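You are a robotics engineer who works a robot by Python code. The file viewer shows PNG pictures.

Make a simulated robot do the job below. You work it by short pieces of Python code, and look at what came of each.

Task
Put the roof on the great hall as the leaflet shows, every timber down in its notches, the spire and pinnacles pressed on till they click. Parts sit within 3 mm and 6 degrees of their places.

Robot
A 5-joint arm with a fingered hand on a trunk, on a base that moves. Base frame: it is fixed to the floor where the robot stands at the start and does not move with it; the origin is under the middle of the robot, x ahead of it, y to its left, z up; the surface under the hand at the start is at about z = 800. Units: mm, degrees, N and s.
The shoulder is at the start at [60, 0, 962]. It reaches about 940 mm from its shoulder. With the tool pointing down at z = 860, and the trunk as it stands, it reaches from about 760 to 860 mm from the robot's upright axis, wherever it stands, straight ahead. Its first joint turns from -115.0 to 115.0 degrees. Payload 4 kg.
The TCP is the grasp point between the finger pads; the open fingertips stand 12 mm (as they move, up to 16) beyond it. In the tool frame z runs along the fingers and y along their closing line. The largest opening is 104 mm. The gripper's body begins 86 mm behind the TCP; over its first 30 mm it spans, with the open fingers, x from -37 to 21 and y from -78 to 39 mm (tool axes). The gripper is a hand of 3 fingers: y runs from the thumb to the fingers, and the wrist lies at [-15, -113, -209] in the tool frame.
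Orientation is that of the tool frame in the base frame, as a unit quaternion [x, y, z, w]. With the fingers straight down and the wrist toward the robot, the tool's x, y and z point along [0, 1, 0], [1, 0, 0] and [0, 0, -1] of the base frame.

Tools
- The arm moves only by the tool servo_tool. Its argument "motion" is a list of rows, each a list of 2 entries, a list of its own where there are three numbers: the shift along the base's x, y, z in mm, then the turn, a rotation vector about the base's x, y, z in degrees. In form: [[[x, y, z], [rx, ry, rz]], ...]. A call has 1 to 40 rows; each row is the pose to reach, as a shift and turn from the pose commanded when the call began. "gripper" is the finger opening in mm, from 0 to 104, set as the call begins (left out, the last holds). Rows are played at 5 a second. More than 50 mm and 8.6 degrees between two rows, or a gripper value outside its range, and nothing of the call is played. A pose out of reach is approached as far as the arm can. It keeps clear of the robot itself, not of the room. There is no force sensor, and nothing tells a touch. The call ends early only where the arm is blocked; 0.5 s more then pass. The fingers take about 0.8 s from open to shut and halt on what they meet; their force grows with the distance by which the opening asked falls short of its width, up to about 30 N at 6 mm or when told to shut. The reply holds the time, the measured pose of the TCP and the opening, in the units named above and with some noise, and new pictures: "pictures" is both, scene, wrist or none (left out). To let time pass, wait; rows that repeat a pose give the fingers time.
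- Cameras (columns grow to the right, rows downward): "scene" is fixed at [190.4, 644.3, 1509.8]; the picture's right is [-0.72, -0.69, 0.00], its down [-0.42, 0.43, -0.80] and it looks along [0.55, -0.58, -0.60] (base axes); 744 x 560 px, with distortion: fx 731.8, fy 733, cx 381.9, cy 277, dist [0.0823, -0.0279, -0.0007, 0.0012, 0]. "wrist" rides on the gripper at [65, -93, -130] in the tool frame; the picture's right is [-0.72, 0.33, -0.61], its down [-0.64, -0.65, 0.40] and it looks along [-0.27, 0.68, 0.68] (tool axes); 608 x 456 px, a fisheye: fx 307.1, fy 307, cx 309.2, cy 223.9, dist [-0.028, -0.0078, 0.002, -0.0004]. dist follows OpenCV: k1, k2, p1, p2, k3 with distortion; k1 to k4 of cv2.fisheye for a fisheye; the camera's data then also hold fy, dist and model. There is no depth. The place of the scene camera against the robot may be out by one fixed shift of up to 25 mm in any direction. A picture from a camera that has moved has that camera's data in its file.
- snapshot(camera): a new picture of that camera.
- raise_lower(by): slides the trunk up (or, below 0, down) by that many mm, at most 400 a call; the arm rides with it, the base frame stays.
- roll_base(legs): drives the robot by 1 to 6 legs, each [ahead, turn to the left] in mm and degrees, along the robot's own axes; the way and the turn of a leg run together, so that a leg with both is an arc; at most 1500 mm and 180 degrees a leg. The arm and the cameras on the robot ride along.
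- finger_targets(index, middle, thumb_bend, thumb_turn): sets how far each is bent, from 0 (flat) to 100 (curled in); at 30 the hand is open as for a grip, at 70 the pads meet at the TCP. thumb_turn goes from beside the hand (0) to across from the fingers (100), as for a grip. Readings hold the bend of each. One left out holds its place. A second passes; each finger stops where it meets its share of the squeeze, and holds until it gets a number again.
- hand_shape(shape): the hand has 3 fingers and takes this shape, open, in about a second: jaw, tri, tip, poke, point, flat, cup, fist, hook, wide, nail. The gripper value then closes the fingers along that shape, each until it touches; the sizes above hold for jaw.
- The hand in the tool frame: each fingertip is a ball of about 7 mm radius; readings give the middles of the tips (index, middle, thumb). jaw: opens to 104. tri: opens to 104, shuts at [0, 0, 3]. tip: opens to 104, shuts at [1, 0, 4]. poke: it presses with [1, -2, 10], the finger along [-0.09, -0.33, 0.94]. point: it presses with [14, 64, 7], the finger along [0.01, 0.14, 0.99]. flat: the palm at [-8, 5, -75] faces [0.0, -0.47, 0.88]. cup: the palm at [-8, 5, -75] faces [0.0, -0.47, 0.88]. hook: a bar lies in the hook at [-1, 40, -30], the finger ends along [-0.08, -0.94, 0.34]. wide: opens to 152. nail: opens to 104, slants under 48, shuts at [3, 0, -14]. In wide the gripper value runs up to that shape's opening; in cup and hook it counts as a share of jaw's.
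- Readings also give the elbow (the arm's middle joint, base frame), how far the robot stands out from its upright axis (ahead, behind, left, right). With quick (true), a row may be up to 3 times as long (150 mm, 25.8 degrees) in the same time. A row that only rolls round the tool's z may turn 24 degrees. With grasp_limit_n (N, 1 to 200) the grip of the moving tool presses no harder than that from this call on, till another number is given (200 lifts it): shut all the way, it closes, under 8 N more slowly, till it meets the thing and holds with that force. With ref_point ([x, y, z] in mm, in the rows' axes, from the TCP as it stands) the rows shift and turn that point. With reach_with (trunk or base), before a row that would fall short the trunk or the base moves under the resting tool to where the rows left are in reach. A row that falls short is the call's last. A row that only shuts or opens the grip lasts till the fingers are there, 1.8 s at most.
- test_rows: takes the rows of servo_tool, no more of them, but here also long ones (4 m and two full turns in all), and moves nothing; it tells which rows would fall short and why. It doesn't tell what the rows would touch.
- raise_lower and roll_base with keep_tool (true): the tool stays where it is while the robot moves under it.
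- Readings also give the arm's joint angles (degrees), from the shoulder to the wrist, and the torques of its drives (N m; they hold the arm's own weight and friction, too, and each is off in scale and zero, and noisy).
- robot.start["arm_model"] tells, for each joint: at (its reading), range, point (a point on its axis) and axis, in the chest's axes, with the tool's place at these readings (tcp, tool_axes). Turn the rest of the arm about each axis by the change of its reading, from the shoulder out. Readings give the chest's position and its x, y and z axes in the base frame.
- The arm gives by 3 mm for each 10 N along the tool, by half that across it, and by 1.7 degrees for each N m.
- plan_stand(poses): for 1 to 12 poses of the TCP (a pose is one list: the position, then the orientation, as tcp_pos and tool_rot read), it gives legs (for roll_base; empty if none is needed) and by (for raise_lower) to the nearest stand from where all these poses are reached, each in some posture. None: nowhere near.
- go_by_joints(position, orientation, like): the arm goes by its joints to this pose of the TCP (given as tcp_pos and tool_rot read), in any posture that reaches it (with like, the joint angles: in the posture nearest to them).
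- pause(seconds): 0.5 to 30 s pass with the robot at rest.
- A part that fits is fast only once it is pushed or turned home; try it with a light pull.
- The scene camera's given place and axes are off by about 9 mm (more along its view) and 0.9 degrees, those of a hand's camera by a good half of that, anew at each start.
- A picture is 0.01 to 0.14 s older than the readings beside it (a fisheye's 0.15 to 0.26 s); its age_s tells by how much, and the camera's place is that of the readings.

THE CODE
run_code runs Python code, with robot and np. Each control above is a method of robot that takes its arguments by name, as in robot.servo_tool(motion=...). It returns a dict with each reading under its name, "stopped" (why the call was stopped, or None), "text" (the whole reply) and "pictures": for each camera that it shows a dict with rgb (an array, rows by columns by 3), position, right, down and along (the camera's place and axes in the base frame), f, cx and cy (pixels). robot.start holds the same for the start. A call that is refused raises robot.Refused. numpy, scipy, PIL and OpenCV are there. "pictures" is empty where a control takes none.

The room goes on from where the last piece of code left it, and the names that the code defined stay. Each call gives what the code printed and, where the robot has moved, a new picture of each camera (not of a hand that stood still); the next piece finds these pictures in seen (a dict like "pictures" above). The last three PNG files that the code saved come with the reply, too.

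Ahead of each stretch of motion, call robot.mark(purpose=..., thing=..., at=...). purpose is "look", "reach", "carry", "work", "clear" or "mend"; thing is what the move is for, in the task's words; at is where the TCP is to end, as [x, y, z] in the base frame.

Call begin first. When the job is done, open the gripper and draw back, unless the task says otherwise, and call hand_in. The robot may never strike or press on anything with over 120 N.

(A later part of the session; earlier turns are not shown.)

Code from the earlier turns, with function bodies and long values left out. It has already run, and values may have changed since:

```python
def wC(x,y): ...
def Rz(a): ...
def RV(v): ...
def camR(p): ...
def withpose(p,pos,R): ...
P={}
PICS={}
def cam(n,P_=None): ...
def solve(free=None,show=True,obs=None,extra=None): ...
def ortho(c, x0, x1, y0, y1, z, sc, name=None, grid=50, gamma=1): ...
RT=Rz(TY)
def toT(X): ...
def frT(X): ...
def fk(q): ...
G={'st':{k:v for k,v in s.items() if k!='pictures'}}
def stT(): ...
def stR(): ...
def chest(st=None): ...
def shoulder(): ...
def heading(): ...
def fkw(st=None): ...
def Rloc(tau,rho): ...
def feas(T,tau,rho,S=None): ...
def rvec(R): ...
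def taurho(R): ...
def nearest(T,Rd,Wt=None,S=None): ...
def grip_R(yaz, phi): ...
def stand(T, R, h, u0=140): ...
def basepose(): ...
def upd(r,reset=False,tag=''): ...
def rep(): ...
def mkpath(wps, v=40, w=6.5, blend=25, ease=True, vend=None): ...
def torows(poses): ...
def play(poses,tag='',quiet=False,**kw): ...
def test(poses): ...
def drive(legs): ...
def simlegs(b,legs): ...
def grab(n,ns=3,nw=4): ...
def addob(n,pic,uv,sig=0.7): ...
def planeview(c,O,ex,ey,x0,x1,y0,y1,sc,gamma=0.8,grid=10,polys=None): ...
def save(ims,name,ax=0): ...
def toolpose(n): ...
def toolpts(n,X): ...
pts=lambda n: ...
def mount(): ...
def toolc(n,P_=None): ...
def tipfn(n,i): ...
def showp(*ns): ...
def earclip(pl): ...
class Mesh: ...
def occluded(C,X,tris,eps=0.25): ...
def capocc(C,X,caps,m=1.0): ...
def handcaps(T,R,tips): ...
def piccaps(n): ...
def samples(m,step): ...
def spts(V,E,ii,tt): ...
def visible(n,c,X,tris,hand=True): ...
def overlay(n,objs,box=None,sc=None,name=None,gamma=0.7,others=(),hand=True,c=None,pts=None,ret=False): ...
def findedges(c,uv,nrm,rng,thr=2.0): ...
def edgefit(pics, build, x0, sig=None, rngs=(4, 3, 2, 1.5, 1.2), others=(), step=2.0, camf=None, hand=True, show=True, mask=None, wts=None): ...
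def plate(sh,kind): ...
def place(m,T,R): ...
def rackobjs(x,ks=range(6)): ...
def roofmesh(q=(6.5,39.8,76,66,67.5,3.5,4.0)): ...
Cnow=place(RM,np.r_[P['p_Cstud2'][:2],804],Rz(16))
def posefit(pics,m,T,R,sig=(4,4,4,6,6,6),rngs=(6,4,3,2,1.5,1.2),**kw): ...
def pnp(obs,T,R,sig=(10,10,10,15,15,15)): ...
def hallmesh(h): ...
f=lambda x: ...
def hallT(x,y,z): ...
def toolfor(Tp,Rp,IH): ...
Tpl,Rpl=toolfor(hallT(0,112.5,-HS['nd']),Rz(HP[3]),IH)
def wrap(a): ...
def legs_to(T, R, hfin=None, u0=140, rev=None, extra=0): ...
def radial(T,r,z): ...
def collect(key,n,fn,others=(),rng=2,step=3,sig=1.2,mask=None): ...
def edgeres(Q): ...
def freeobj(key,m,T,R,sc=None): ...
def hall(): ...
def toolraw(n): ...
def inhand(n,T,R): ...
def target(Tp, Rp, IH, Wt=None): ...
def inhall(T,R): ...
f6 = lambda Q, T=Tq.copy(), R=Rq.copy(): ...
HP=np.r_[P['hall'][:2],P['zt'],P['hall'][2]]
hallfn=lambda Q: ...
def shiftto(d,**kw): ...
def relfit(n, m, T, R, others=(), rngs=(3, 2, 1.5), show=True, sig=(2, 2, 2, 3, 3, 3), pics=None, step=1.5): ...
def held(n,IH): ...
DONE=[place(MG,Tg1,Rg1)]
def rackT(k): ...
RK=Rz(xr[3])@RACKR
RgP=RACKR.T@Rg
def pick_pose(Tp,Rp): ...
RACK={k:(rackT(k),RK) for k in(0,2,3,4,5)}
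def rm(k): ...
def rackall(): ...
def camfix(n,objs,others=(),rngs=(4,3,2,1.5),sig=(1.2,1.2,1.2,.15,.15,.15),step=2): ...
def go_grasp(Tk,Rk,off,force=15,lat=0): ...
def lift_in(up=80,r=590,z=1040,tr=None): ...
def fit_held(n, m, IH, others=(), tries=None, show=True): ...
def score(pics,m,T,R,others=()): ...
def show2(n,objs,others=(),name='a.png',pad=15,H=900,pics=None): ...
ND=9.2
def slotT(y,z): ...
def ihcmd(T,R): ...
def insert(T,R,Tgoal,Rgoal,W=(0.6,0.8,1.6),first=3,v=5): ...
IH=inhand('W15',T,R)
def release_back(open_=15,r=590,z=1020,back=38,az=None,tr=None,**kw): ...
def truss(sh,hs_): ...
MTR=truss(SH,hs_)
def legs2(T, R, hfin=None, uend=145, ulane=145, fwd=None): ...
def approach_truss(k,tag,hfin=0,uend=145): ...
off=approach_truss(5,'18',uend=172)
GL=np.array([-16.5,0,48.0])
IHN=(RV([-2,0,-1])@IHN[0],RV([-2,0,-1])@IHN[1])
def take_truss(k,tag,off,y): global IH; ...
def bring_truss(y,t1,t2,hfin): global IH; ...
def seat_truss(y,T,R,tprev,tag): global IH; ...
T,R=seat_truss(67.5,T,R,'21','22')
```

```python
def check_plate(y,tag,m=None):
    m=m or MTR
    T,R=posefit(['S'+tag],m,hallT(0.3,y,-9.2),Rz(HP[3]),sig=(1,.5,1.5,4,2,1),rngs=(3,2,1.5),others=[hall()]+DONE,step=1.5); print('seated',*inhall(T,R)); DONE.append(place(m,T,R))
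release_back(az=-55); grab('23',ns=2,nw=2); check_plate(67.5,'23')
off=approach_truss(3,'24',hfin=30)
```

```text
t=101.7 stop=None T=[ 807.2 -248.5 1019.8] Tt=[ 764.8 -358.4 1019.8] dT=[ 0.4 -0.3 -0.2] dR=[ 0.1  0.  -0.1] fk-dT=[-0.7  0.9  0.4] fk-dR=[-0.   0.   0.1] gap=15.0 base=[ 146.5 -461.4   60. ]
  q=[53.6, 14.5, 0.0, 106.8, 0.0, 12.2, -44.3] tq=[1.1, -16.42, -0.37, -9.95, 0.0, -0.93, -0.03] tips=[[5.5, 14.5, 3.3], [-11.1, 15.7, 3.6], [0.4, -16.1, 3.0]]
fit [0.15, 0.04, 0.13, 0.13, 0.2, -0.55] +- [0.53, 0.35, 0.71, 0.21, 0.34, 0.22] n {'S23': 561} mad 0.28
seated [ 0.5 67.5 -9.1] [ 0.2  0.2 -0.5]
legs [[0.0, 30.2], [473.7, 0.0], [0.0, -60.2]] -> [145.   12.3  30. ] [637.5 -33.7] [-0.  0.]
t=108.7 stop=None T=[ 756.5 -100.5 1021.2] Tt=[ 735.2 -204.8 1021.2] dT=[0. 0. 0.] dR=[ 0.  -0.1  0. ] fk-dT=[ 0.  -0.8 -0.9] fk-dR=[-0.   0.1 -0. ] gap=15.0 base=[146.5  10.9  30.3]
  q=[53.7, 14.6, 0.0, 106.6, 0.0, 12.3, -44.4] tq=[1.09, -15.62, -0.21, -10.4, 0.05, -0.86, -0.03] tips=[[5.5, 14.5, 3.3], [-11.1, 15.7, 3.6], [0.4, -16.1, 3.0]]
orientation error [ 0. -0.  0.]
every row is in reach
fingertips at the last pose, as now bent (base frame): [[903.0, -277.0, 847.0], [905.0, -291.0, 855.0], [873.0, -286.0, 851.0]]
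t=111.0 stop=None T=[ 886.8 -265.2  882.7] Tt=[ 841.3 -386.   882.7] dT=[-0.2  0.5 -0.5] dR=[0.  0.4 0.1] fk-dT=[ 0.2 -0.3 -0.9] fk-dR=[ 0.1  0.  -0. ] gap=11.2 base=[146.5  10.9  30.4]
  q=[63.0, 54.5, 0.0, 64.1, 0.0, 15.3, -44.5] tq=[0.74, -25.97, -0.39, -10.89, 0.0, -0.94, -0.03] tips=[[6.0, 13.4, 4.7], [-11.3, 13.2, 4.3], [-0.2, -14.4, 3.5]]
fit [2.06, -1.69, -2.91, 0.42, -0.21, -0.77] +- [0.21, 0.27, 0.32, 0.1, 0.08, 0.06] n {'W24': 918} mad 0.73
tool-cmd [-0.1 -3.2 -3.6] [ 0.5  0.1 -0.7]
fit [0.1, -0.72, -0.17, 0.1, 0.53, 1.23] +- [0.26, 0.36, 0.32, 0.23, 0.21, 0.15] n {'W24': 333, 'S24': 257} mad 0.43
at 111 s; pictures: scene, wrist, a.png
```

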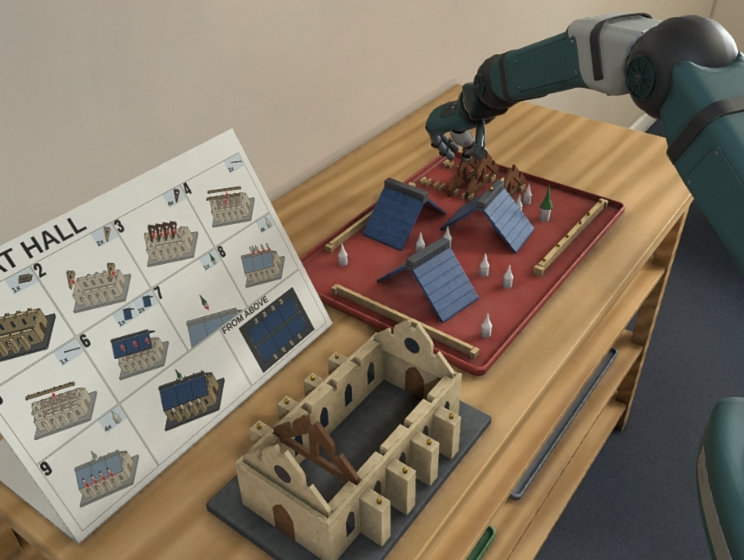

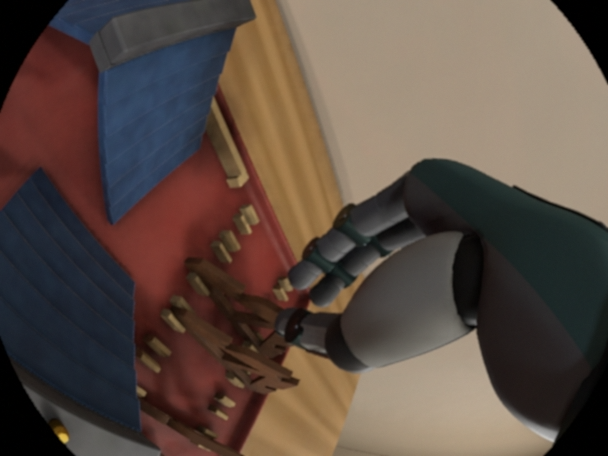

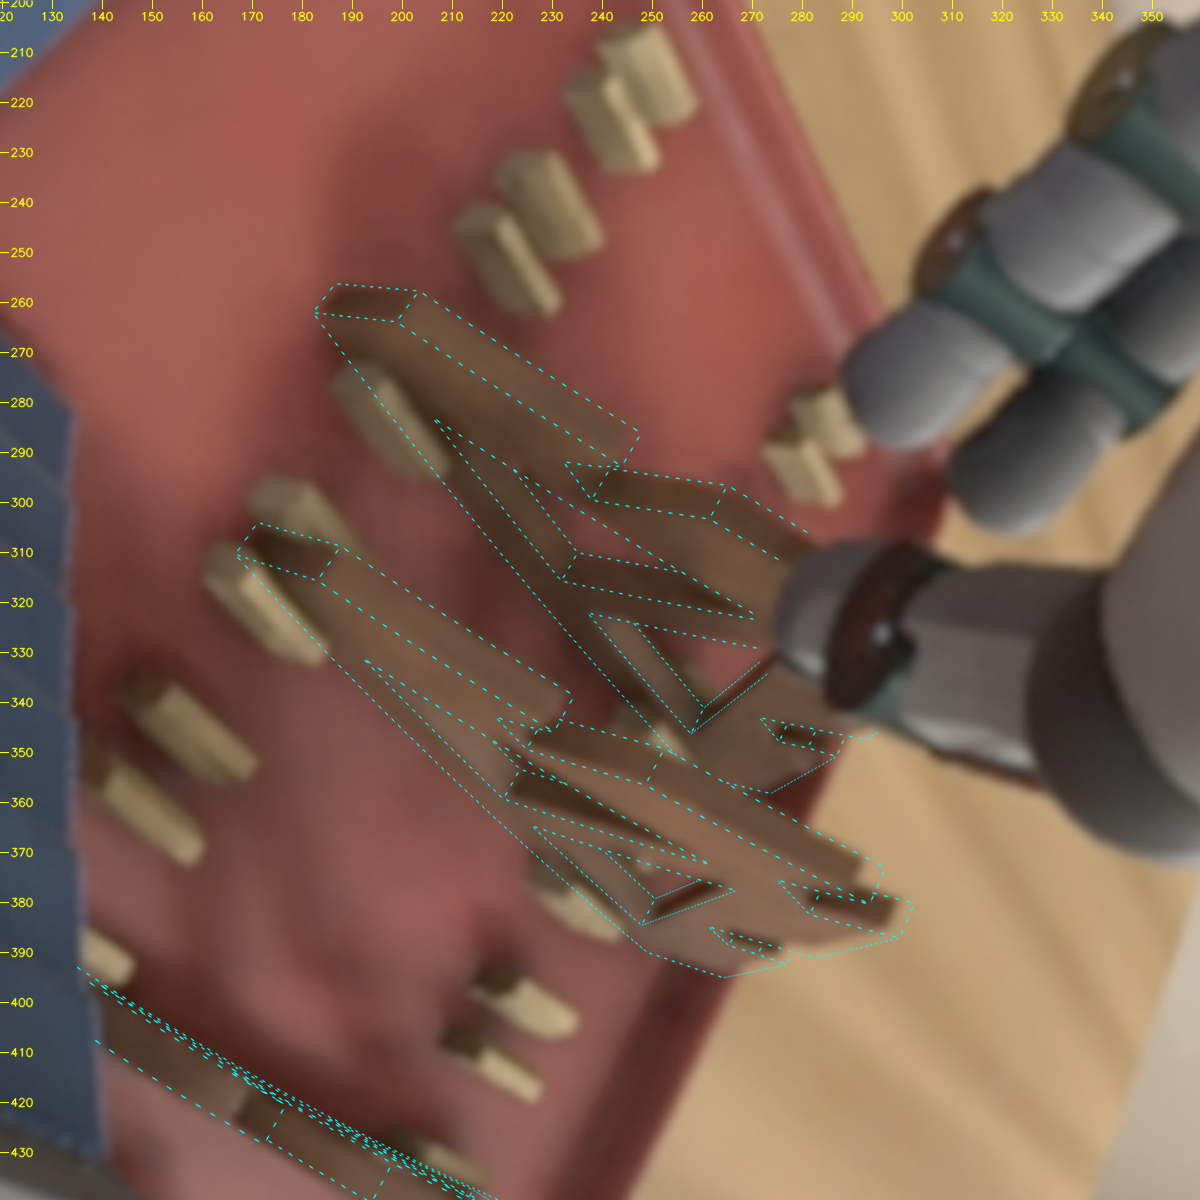

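```python
def sidefit(tag,m,T,R,others=(),rngs=(4,3,2,1.5),rot=0.7):
    # part's place across the wrist camera's view (depth from the prior), camera pose as reported
    w='W'+tag; P['e_t'+w][:]=0; P['e_r'+w][:]=0; Rc_=camR(cam(w)); d=T+R@m.V.mean(0)-cam(w)['position']; d/=np.linalg.norm(d)
    e1=np.cross(d,[0,0,1]); e1/=np.linalg.norm(e1); B=np.array([e1,np.cross(d,e1),d]).T; c0=m.V.mean(0)
    def pose(x): Rn=RV(x[3:])@R; return T+R@c0-Rn@c0+B@x[:3],Rn
    x=edgefit([w],lambda x:[place(m,*pose(x))],np.zeros(6),sig=[3,3,.1,rot,rot,rot],rngs=rngs,others=others,step=1.5)
    Tn,Rn=pose(x); Tt,Rt=toolc(w); off=Tt-PICS[w]['cmd'][0]
    print('part moved',RT.T@(Tn-T),'tool-cmd',RT.T@off,'reading-cmd',RT.T@(np.array(PICS[w]['st']['tcp_pos'])-PICS[w]['cmd'][0])); return Tn,Rn,off
Tn,Rn,off=sidefit('24',MTR,rackT(3),RK,others=[Cnow]+[place(MTR,*RACK[j]) for j in RACK if j!=3])
print(toT(Tn),toT(RACK[3][0])); RACK[3]=(Tn,Rn)
take_truss(3,'25',off,22.5)
```

```text
fit [-0.45, 0.0, -0.0, -0.34, -0.17, 0.19] +- [0.06, 0.1, 0.1, 0.22, 0.21, 0.12] n {'W24': 451} mad 0.31
part moved [ 0.5  0.  -0. ] tool-cmd [-1.2 -0.5 -0.3] reading-cmd [-0.1  0.5 -0.5]
[ 842.9 -421.7  806. ] [ 841.5 -421.   805.7]
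t=113.7 stop=None T=[ 891.2 -281.7  854.1] Tt=[ 843.3 -403.   854.1] dT=[-0.9  1.7 -0.2] dR=[-0.1  0.1  0.1] fk-dT=[ 0.8 -1.1 -1.9] fk-dR=[0.2 0.  0. ] gap=0.9 base=[146.7  10.7  30.4]
  q=[64.0, 59.3, 0.0, 60.1, 0.0, 14.2, -44.4] tq=[0.46, -26.83, -0.31, -10.98, 0.02, -0.9, 0.02] tips=[[6.6, 7.0, 4.5], [-10.9, 6.7, 3.8], [-0.1, -8.1, 2.6]]
t=116.6 stop=None T=[ 717.6 -195.4 1040.3] Tt=[ 683.4 -293.4 1040.3] dT=[-0.7  0.8  0.3] dR=[-0.3  0.   0.2] fk-dT=[ 0.8 -0.3 -2. ] fk-dR=[ 0.1  0.  -0. ] gap=0.1 base=[146.6  10.8  30.4]
  q=[63.8, 12.3, 0.0, 107.9, 0.0, 10.2, -42.1] tq=[0.98, -14.83, -0.33, -10.94, 0.06, -0.83, 0.02] tips=[[5.1, 6.2, 4.0], [-10.9, 6.7, 3.8], [-0.1, -8.1, 2.6]]
fit [-0.07, 0.11, 0.09, 0.17, -0.03, 0.07] +- [0.25, 0.33, 0.27, 0.18, 0.21, 0.15] n {'W25': 374, 'S25': 351} mad 0.29
score 0.67 tcp in part [-17.    0.7  47.6] rot vs last [-0.9 -0.8  0.5]
90 (array([ 145. , -570.7,   90. ]), np.float64(707.1641053469481), np.float64(58.77472945392745))
60 (array([ 145. , -513.2,   60. ]), np.float64(649.2942061745051), np.float64(58.77472945392745))
30 (array([ 145., -455.,   30.]), np.float64(606.9304997513888), np.float64(58.77472945392745))
at 117 s; pictures: scene, wrist, a.png
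```

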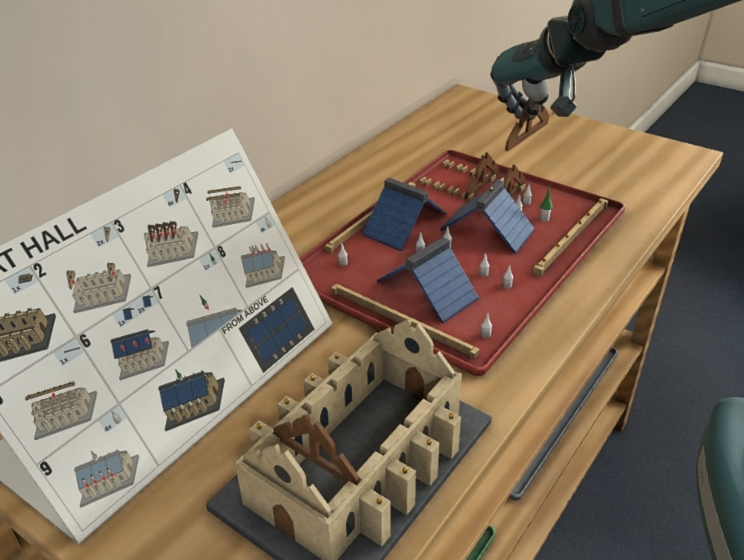

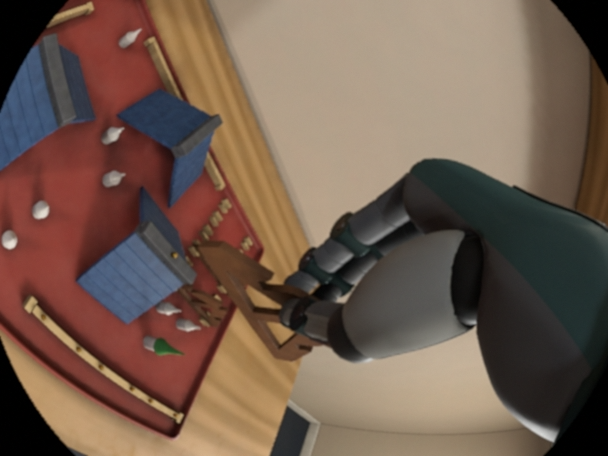

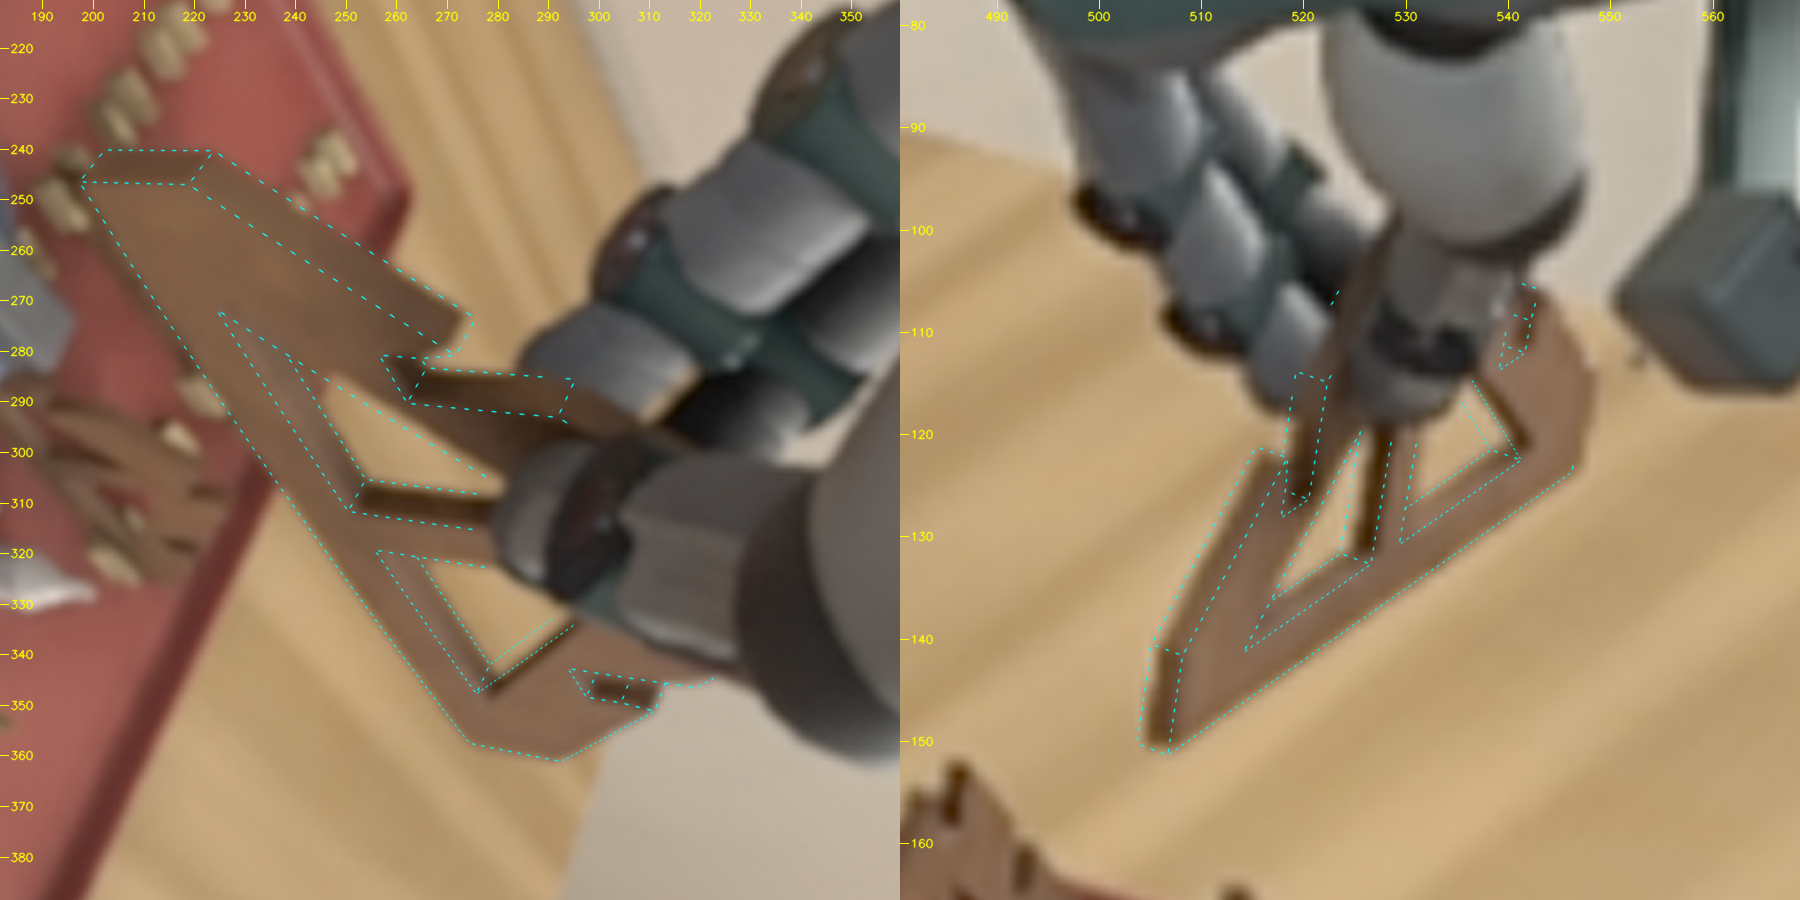

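```python
T,R=bring_truss(22.5,'26','27',60)
```

```text
legs [[0.0, 59.4], [-524.0, 0.0], [0.0, -29.8]] -> [ 145.  -513.2   60. ] [649.3  58.8] [-0.  0.]
t=124.0 stop=None T=[ 826.1 -408.8 1038. ] Tt=[ 761.2 -519.8 1038. ] dT=[0. 0. 0.] dR=[-0.1 -0.1 -0.1] fk-dT=[-1.5  0.2  0.7] fk-dR=[0.1 0.1 0.1] gap=0.1 base=[ 141.9 -516.8   59.6]
  q=[63.7, 12.3, 0.0, 107.8, 0.0, 10.4, -42.0] tq=[0.76, -14.95, -0.31, -10.33, 0.05, -1.01, -0.01] tips=[[5.1, 6.2, 4.0], [-11.2, 6.1, 4.1], [-0.1, -8.1, 2.6]]
fit [-0.03, 0.01, -0.04, 0.14, -0.03, 0.05] +- [0.21, 0.11, 0.16, 0.15, 0.2, 0.1] n {'W26': 356, 'S26': 284} mad 0.34
score 0.72 tcp in part [-17.8  -0.3  48.1] rot vs last [ 0.5 -0.3  0.2]
[600.2 215.7 939.2] 48.008579274811865 -44.01312314470573 [-0.5 -0.5 -0.2]
every row is in reach
fingertips at the last pose, as now bent (base frame): [[560.0, 304.0, 934.0], [574.0, 306.0, 943.0], [566.0, 291.0, 938.0]]
t=129.0 stop=None T=[561.9 298.  940.6] Tt=[597.9 216.9 940.6] dT=[-2.4  0.8  1.4] dR=[0.  0.1 0.1] fk-dT=[ 0.6 -0.4 -1. ] fk-dR=[-0.  -0.  -0.1] gap=0.1 base=[ 141.8 -516.6   59.6]
  q=[0.7, 56.5, 0.0, 51.4, 0.0, 24.1, -43.9] tq=[0.28, -27.49, -0.3, -10.85, 0.02, -0.97, 0.05] tips=[[5.1, 6.2, 4.0], [-11.2, 6.1, 4.1], [-0.1, -8.1, 2.6]]
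fit [1.26, -0.18, 1.08, 0.1, -1.54, 0.64] +- [0.12, 0.11, 0.11, 0.19, 0.13, 0.09] n {'W27': 405, 'S27': 298} mad 0.5
cam err [-0.1, 0.45, -1.26, -0.06, -0.34, 0.04] in hall [-1.  23.4  5.8] [-0.6 -1.9  0.6]
at 129 s; pictures: scene, wrist, a.png
```

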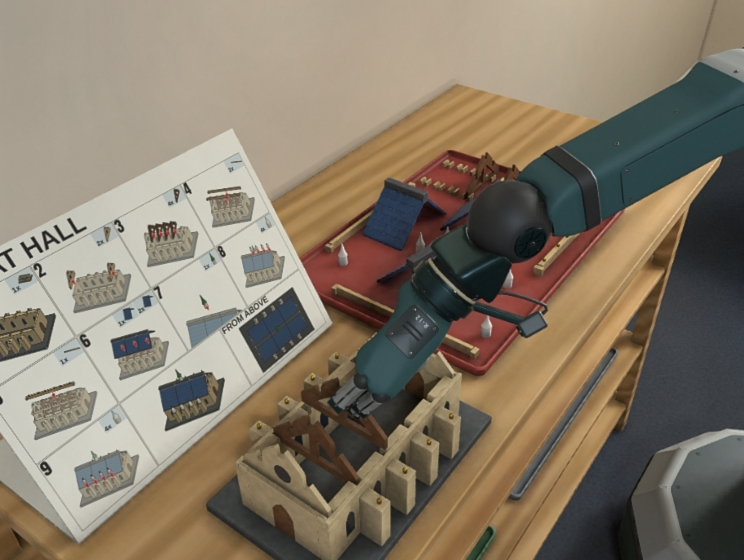

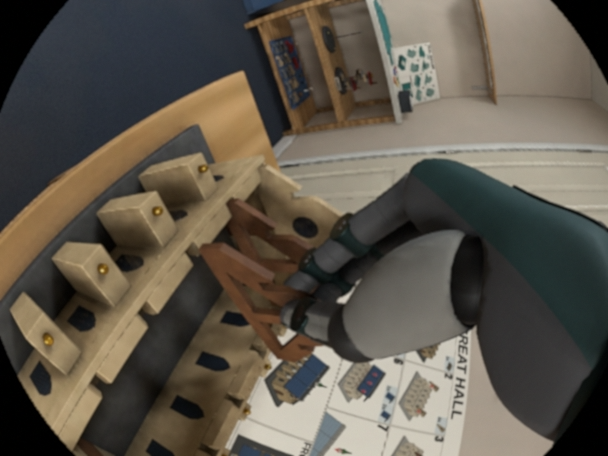

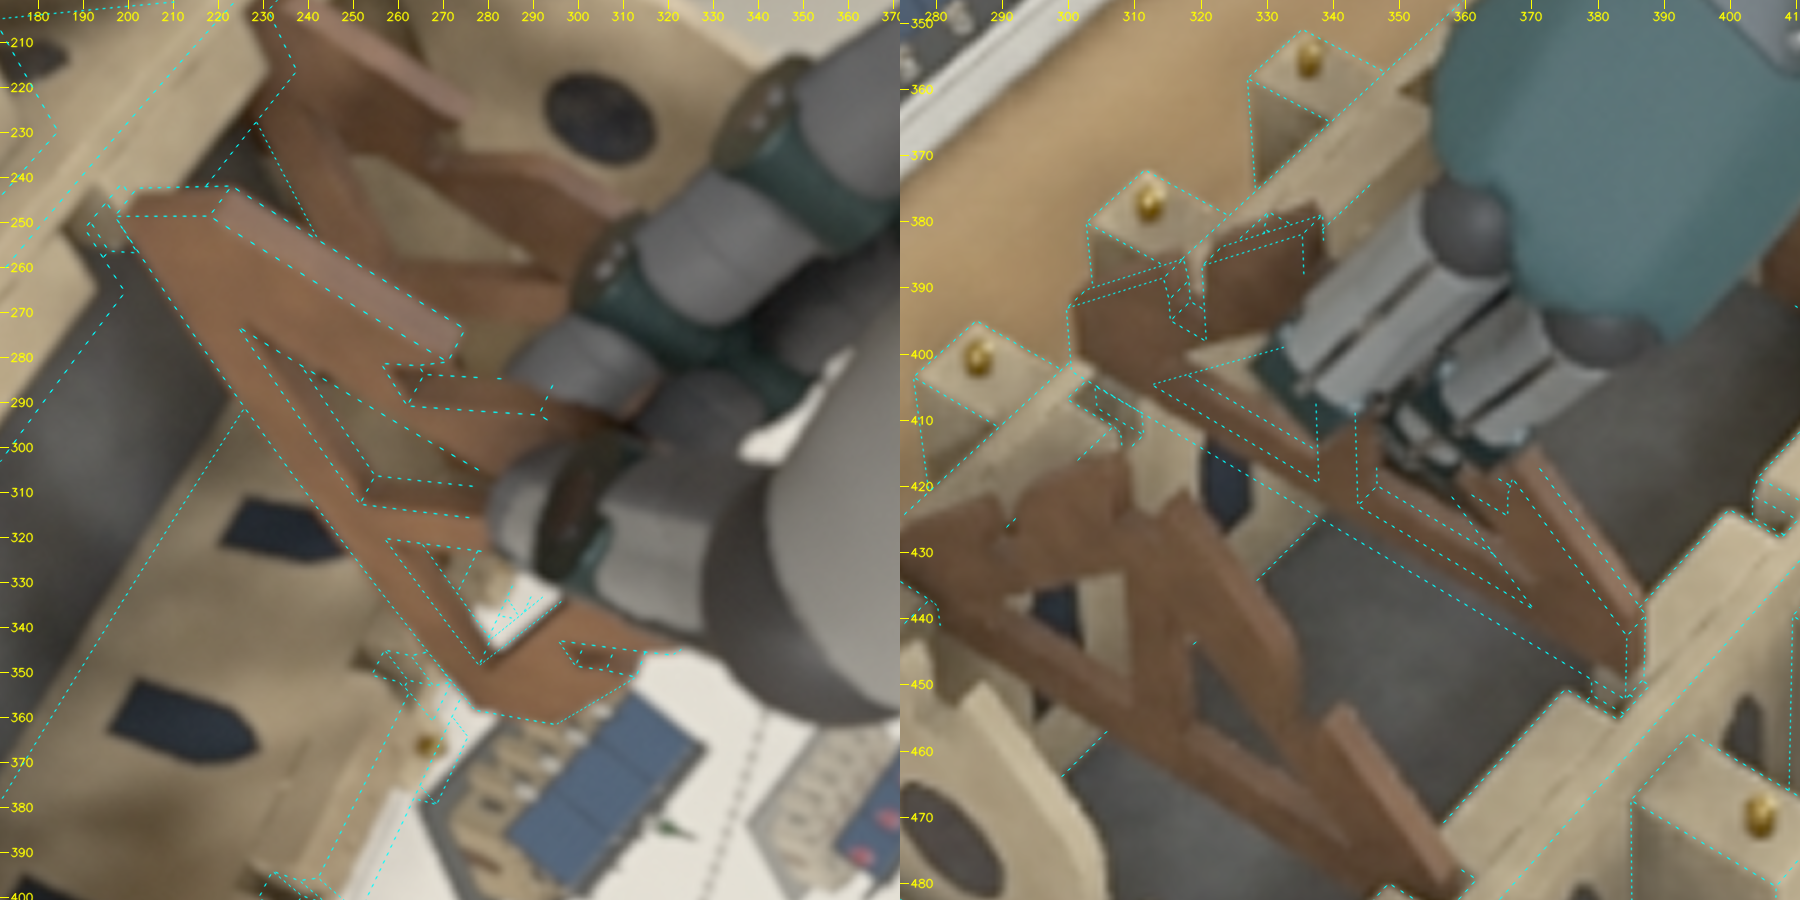

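```python
def relfit(n,m,T,R,others=(),rngs=(3,2,1.5),show=True,sig=(2,2,2,3,3,3),pics=None,step=1.5,ref=None):
    w='W'+n; Tt,Rt=toolc(w); ih=(Rt.T@(T-Tt),Rt.T@R); P['e_t'+w][:]=0; P['e_r'+w][:]=0; base=cam(w); Rb=camR(base); best=None
    ref=ref or [hall()]; oth=[place(m,T,R)]+list(others)
    for d in[(0,0),(2,0),(-2,0),(0,2),(0,-2)]:
        d0=Rb@np.r_[d,0]
        x=edgefit([w],lambda x:ref,np.zeros(6),sig=[1.5,1.5,1.5,.15,.15,.15],rngs=(5,3,2,1.5),others=oth,camf=lambda nn,x:withpose(base,base['position']+d0+x[:3],RV(x[3:])@Rb),step=3,show=False)
        x[:3]+=d0; P['e_t'+w]=x[:3].copy(); P['e_r'+w]=x[3:].copy()
        sc=score([w],ref[0][0],HP[:3],Rz(HP[3]),oth+ref[1:])
        if best is None or sc>best[0]: best=(sc,x)
        if sc>0.5: break
    x=best[1]; P['e_t'+w]=x[:3].copy(); P['e_r'+w]=x[3:].copy(); T,R=held(n,ih)
    T,R=posefit(pics or [w,'S'+n],m,T,R,rngs=rngs,step=step,others=[hall()]+list(others),sig=sig,show=show)
    if show: print('hall score',round(best[0],2),'cam err',np.round(x,2).tolist(),'part score',round(score(pics or [w,'S'+n],m,T,R,[hall()]+list(others)),2),'in hall',*inhall(T,R))
    return T,R
T,R=relfit('27',MTR,*held('27',IH),others=DONE)
show2('27',[place(MTR,T,R),hall()],others=DONE,pad=25)
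```

```text
fit [0.69, -0.02, 0.27, 0.14, -1.14, 0.6] +- [0.08, 0.07, 0.07, 0.18, 0.11, 0.07] n {'W27': 405, 'S27': 435} mad 0.37
hall score 0.77 cam err [0.26, 0.43, 3.87, 0.04, -0.08, -0.17] part score 0.61 in hall [-0.7 23.3 10.4] [-0.5 -1.6  0.4]
at 129 s; pictures: a.png
```

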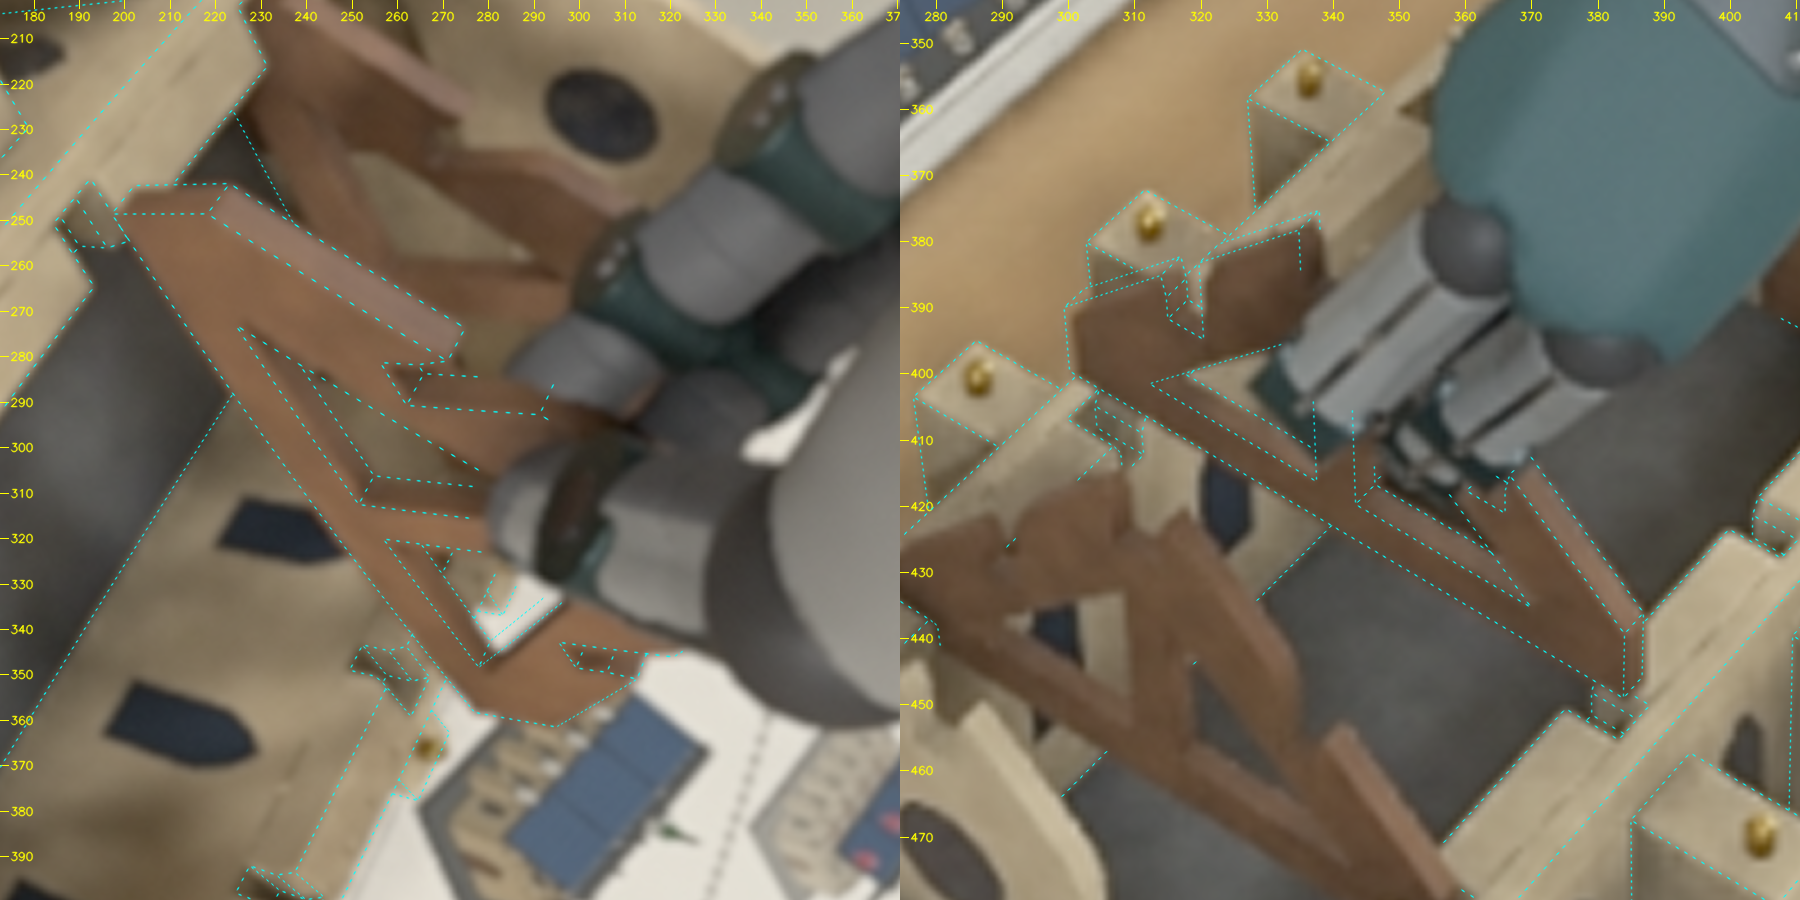

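```python
T,R=seat_truss(22.5,T,R,'27','28')
```

```text
left error [-0.9 -0.8 -0.2] shift [  1.7  -0.3 -19. ]
t=130.4 stop=None T=[565.  298.1 921.4] Tt=[601.  216.6 921.4] dT=[-1.   1.   1.2] dR=[ 0.1 -0.3  0.3] fk-dT=[-1.3 -0.6 -0.7] fk-dR=[0.  0.1 0. ] gap=0.1 base=[ 141.8 -516.7   59.6]
  q=[0.8, 58.1, 0.0, 51.3, 0.0, 23.1, -43.5] tq=[0.45, -27.11, -0.33, -10.11, 0.01, -0.66, 0.02] tips=[[5.1, 6.2, 4.0], [-11.2, 6.1, 4.1], [-0.1, -8.1, 2.6]]
fit [-0.44, -0.59, 0.67, -0.43, 0.2, 0.25] +- [0.1, 0.08, 0.08, 0.2, 0.13, 0.08] n {'W28': 355, 'S28': 405} mad 0.4
hall score 0.75 cam err [-0.66, 0.28, 1.93, 0.04, -0.24, -0.03] part score 0.61 in hall [ 0.  22.5 -8.2] [-1.1 -0.9  0.2]
at 130 s; pictures: scene, wrist, a.png
```

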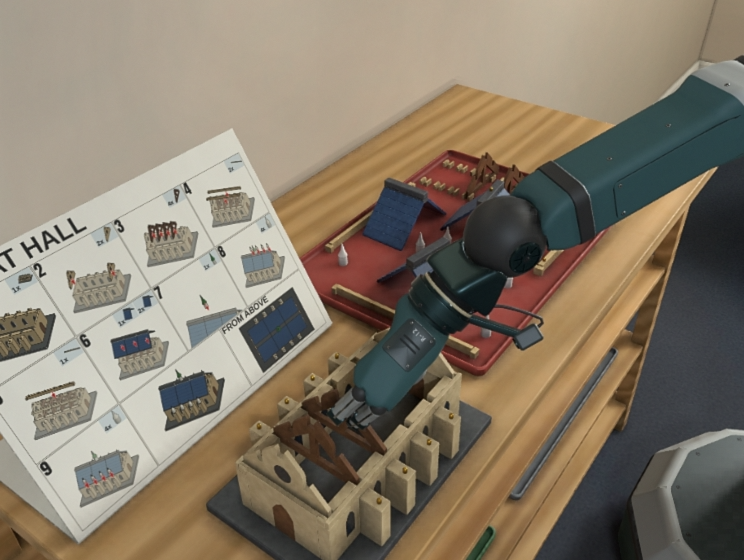

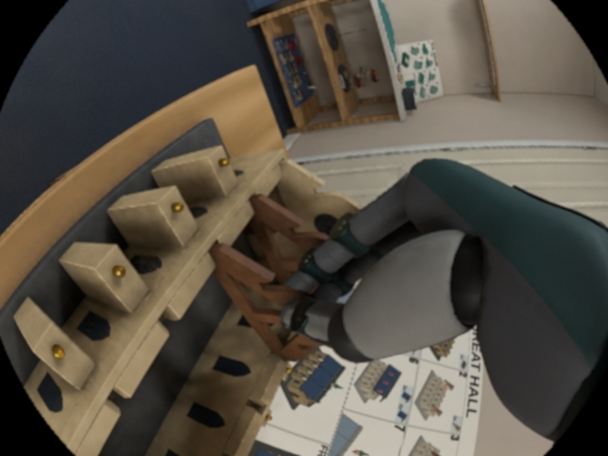

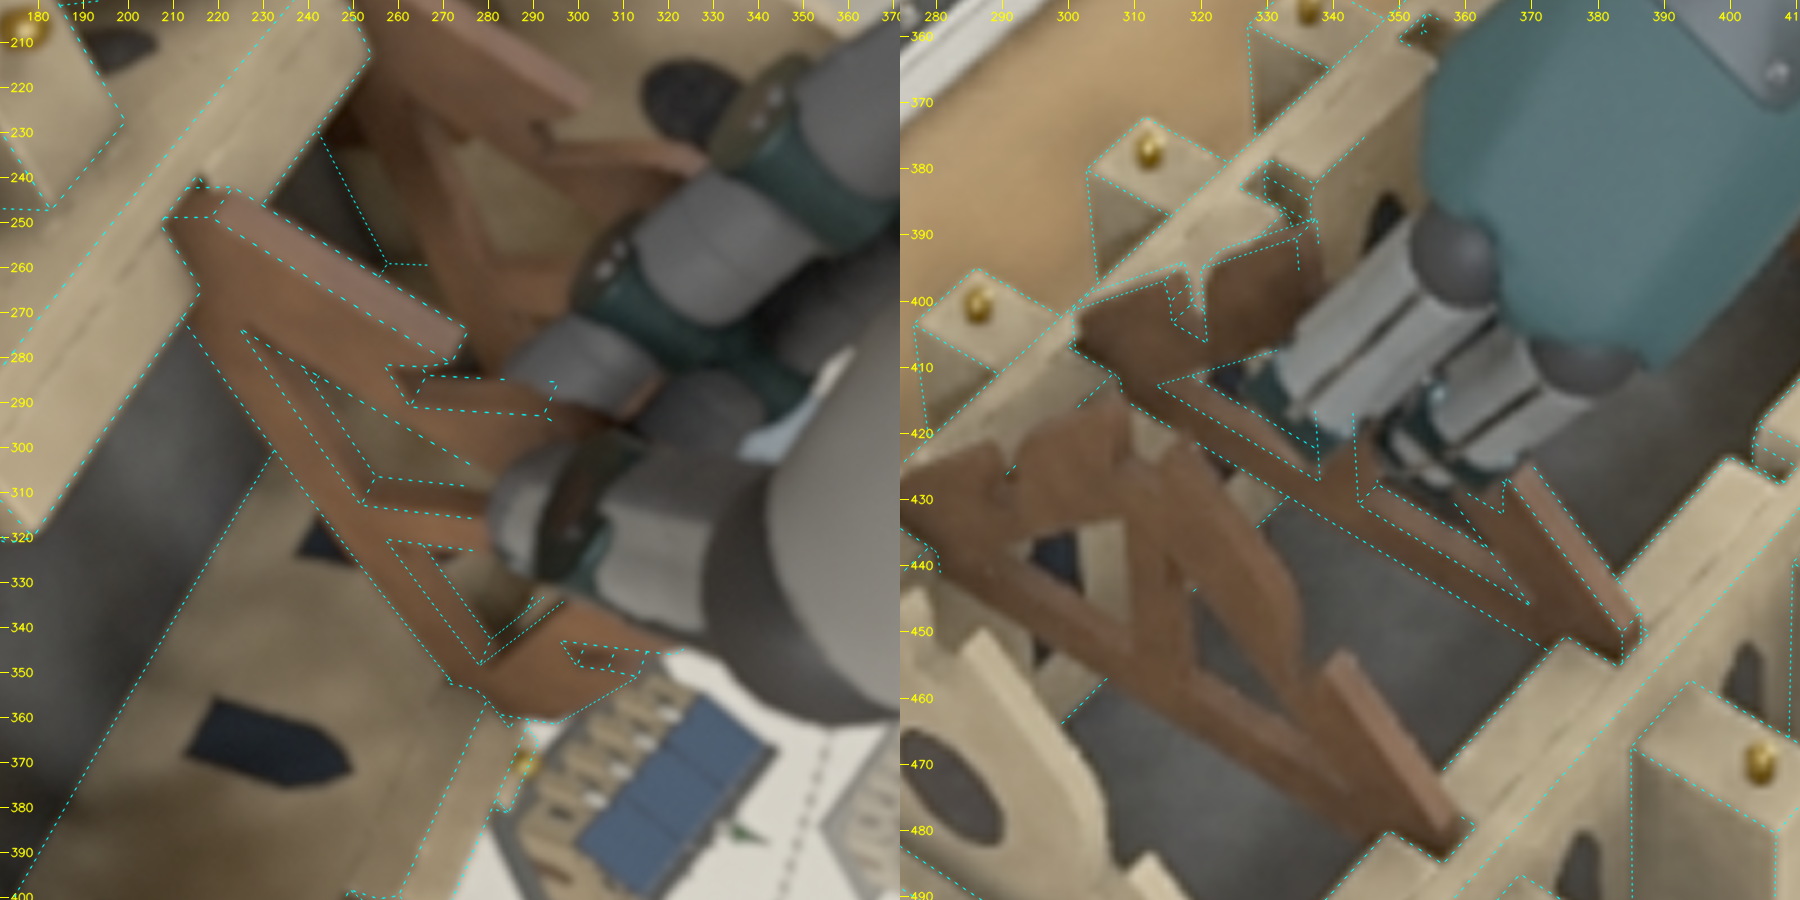

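```python
def approach_truss(k,tag,hfin=0,uend=145):
    Tk,Rk=pick_pose(RACK[k][0],RK); G['thing']='truss'
    robot.mark(purpose='reach',thing='truss',at=Tk.tolist())
    drive(legs2(Tk,Rk,hfin=hfin,uend=uend))
    t_,r_,e_=nearest(Tk,Rk); print('orientation error',e_); zk=Rk[:,2]
    ps=mkpath([(Tk-zk*80,t_,r_),(Tk-zk*34,t_,r_)],v=38,blend=30); r=test(ps+[(Tk,ps[-1][1])])
    if 'every row' not in r['text']: return
    play(ps,gripper=11.5); grab(tag,ns=2,nw=3)
    oth=[Cnow]+[place(MTR,*RACK[j]) for j in RACK if j!=k]
    Tn,Rn,off=sidefit(tag,MTR,*RACK[k],others=oth); RACK[k]=(Tn,Rn)
    show2(tag,[place(MTR,Tn,Rn)],others=oth,pad=25); return off
release_back(az=-64); grab('29',ns=2,nw=2); check_plate(22.5,'29')
for k in RACK:
    RACK[k]=posefit(['S29'],MTR,np.r_[frT([752.4+30*k,toT(RACK[k][0])[1],0])[:2],806],RK,sig=(1,2,.1,.3,.3,.3),rngs=(3,2,1.5),others=[Cnow]+[place(MTR,*RACK[j]) for j in RACK if j!=k]); print(k,toT(RACK[k][0]))
off=approach_truss(2,'30',hfin=45)
```

```text
t=136.1 stop=None T=[ 822.9 -397.4 1020. ] Tt=[ 759.6 -508.1 1020. ] dT=[-1.1  1.7  0. ] dR=[ 0.2  0.  -0.1] fk-dT=[-1.  -0.1 -0. ] fk-dR=[0.1 0.  0. ] gap=14.5 base=[ 141.9 -516.8   59.6]
  q=[62.5, 14.2, 0.0, 107.2, 0.0, 12.1, -44.0] tq=[1.08, -16.46, -0.26, -10.07, 0.0, -0.95, -0.03] tips=[[5.0, 14.5, 3.6], [-11.0, 15.1, 3.8], [-0.4, -16.7, 3.1]]
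fit [-0.85, -0.35, 0.48, 0.09, 0.1, -0.35] +- [0.5, 0.37, 0.66, 0.23, 0.33, 0.24] n {'S29': 571} mad 0.32
seated [-0.6 22.3 -8.7] [ 0.1  0.1 -0.4]
fit [-0.21, 0.7, -0.0, -0.07, 0.04, 0.01] +- [0.36, 0.53, 0.1, 0.28, 0.27, 0.26] n {'S29': 270} mad 0.3
0 [ 752.3 -422.3  806. ]
fit [0.13, -1.6, 0.01, 0.08, -0.04, -0.1] +- [0.3, 0.45, 0.1, 0.25, 0.26, 0.23] n {'S29': 419} mad 0.24
2 [ 812.3 -433.3  806. ]
legs [[0.0, 30.0], [490.6, 0.0], [0.0, -44.6]] -> [145.  -26.2  45. ] [613.8 -33.7] [0. 0.]
t=142.6 stop=None T=[ 760.1  -69.4 1021.4] Tt=[ 743.  -174.5 1021.4] dT=[0. 0. 0.] dR=[ 0.  -0.1  0.1] fk-dT=[-0.2 -0.4 -0.7] fk-dR=[-0.   0.1 -0.1] gap=14.5 base=[144.3 -27.1  45. ]
  q=[62.6, 14.1, 0.0, 107.2, 0.0, 12.2, -44.2] tq=[0.82, -15.93, -0.35, -10.17, 0.02, -0.85, -0.02] tips=[[5.0, 14.5, 3.6], [-11.0, 15.1, 3.8], [-0.4, -16.7, 3.1]]
orientation error [ 0. -0.  0.]
every row is in reach
fingertips at the last pose, as now bent (base frame): [[877.0, -294.0, 848.0], [879.0, -309.0, 856.0], [847.0, -304.0, 852.0]]
t=144.8 stop=None T=[ 860.  -281.8  882.4] Tt=[ 812.4 -398.7  882.4] dT=[ 0.2  0.8 -0.9] dR=[-0.1 -0.   0. ] fk-dT=[-0.4 -0.5 -0. ] fk-dR=[0.  0.1 0.1] gap=12.0 base=[144.4 -27.1  45.1]
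  q=[77.6, 50.2, 0.0, 72.3, 0.0, 11.0, -44.4] tq=[1.13, -25.95, -0.32, -10.13, 0.03, -0.92, -0.02] tips=[[5.6, 12.9, 4.5], [-10.9, 12.1, 3.7], [-0.5, -13.7, 2.7]]
fit [0.14, -0.23, -0.01, -1.16, -0.48, 0.24] +- [0.05, 0.09, 0.1, 0.2, 0.2, 0.11] n {'W30': 477} mad 0.41
part moved [ 0.1 -0.8  0.2] tool-cmd [-0.4  0.4  0.3] reading-cmd [ 0.3  0.8 -0.9]
at 145 s; pictures: scene, wrist, a.png
```

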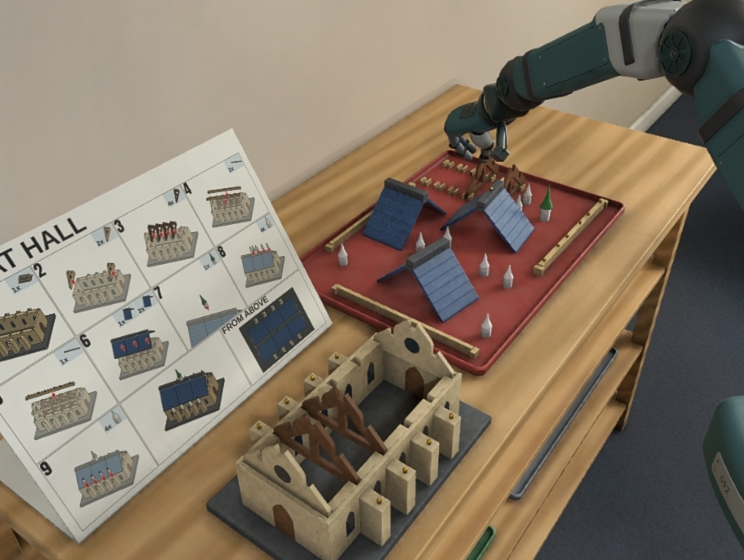

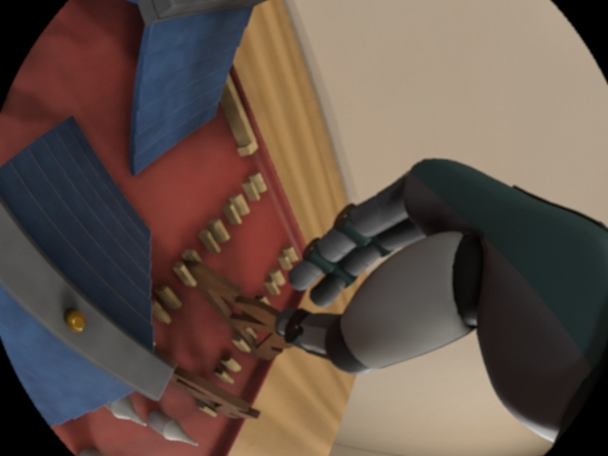

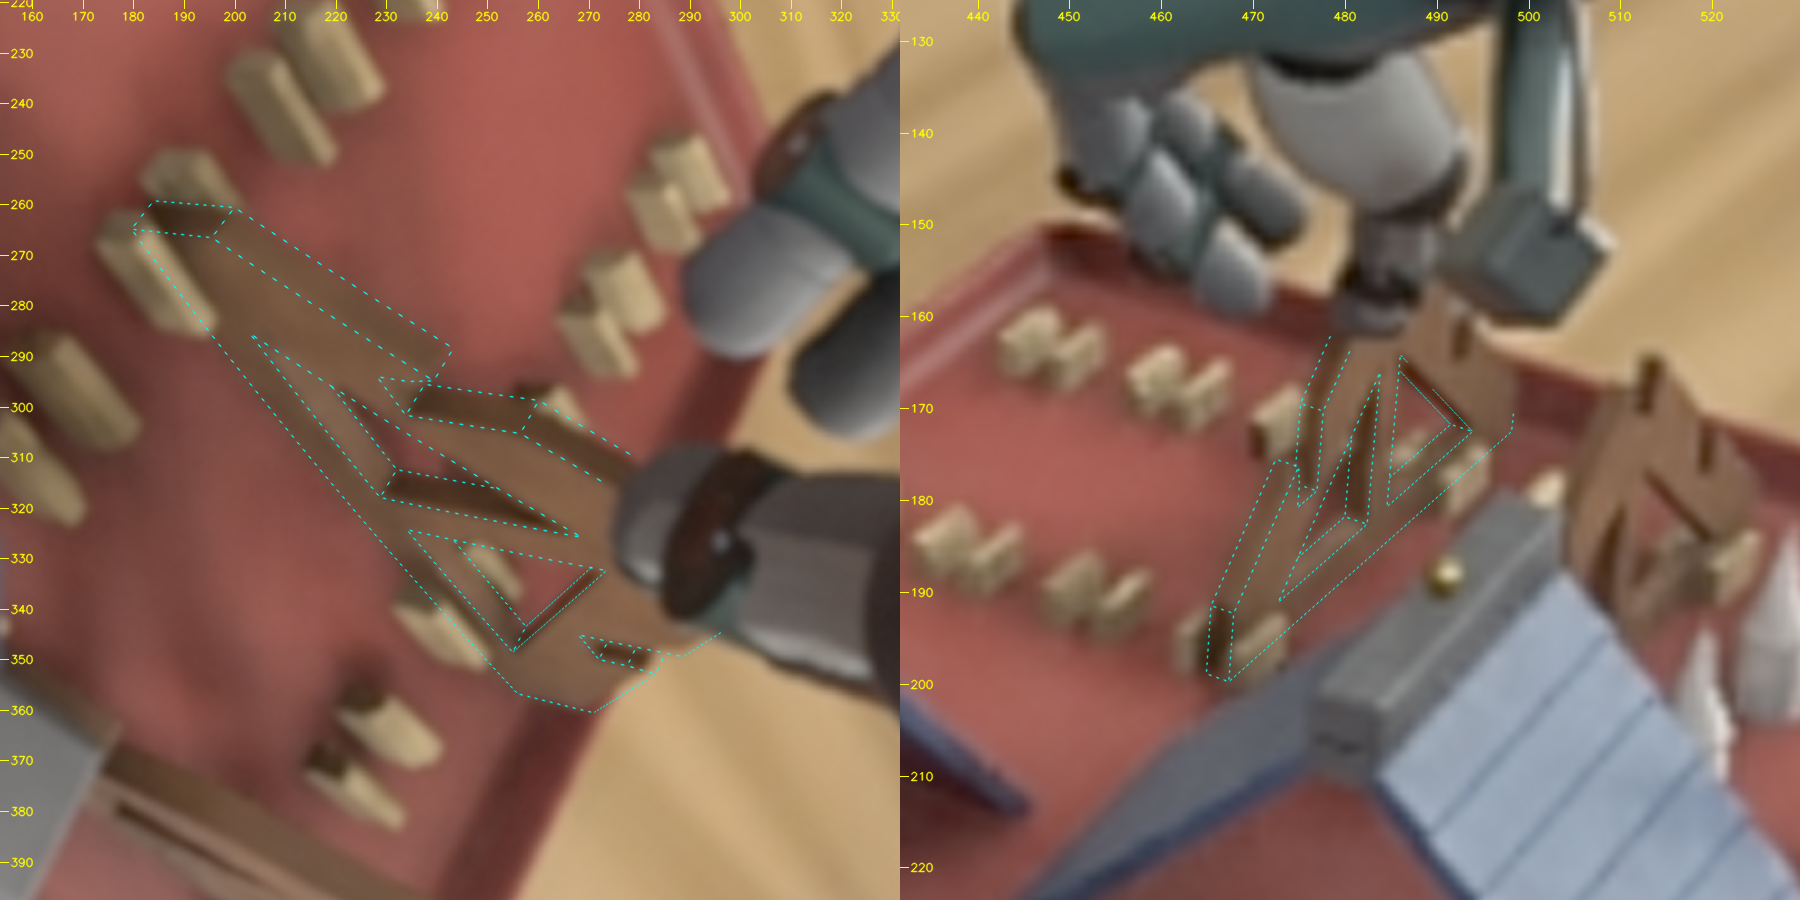

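```python
take_truss(2,'31',off,-22.5)
```

```text
t=146.9 stop=None T=[ 863.2 -300.3  854.5] Tt=[ 813.  -417.5  854.5] dT=[0.2 0.5 0.6] dR=[0.1 0.  0. ] fk-dT=[-0.4 -0.9 -0.7] fk-dR=[-0.1 -0.  -0.1] gap=1.9 base=[144.5 -27.2  45.1]
  q=[78.8, 54.7, 0.0, 68.8, 0.0, 10.0, -44.3] tq=[0.56, -25.51, -0.26, -10.4, 0.04, -0.82, 0.03] tips=[[6.1, 7.1, 3.7], [-11.3, 8.3, 3.0], [0.2, -8.3, 2.5]]
t=149.7 stop=None T=[ 710.4 -223.6 1039.6] Tt=[ 672.4 -320.3 1039.6] dT=[ 0.3  0.3 -0.4] dR=[ 0.1 -0.   0. ] fk-dT=[-0.  -0.3  1.1] fk-dR=[-0.2 -0.2  0. ] gap=1.7 base=[144.5 -27.2  45.1]
  q=[78.6, 12.1, 0.0, 107.8, 0.0, 10.3, -41.9] tq=[0.87, -14.96, -0.28, -10.98, 0.02, -0.81, 0.03] tips=[[5.6, 7.5, 4.7], [-11.7, 6.4, 3.0], [-0.6, -8.3, 1.9]]
fit [0.08, -0.05, -0.1, 0.01, -0.18, -0.01] +- [0.25, 0.32, 0.27, 0.18, 0.18, 0.14] n {'W31': 364, 'S31': 377} mad 0.32
score 0.67 tcp in part [-16.1   0.5  47.5] rot vs last [-1.3  0.3 -0.5]
90 (array([ 145. , -604.9,   90. ]), np.float64(701.7698897098264), np.float64(58.29588695407362))
60 (array([ 145. , -548.3,   60. ]), np.float64(644.6849575945847), np.float64(58.29588695407362))
30 (array([ 145. , -490.8,   30. ]), np.float64(602.8958869396075), np.float64(58.29588695407362))
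at 150 s; pictures: scene, wrist, a.png
```

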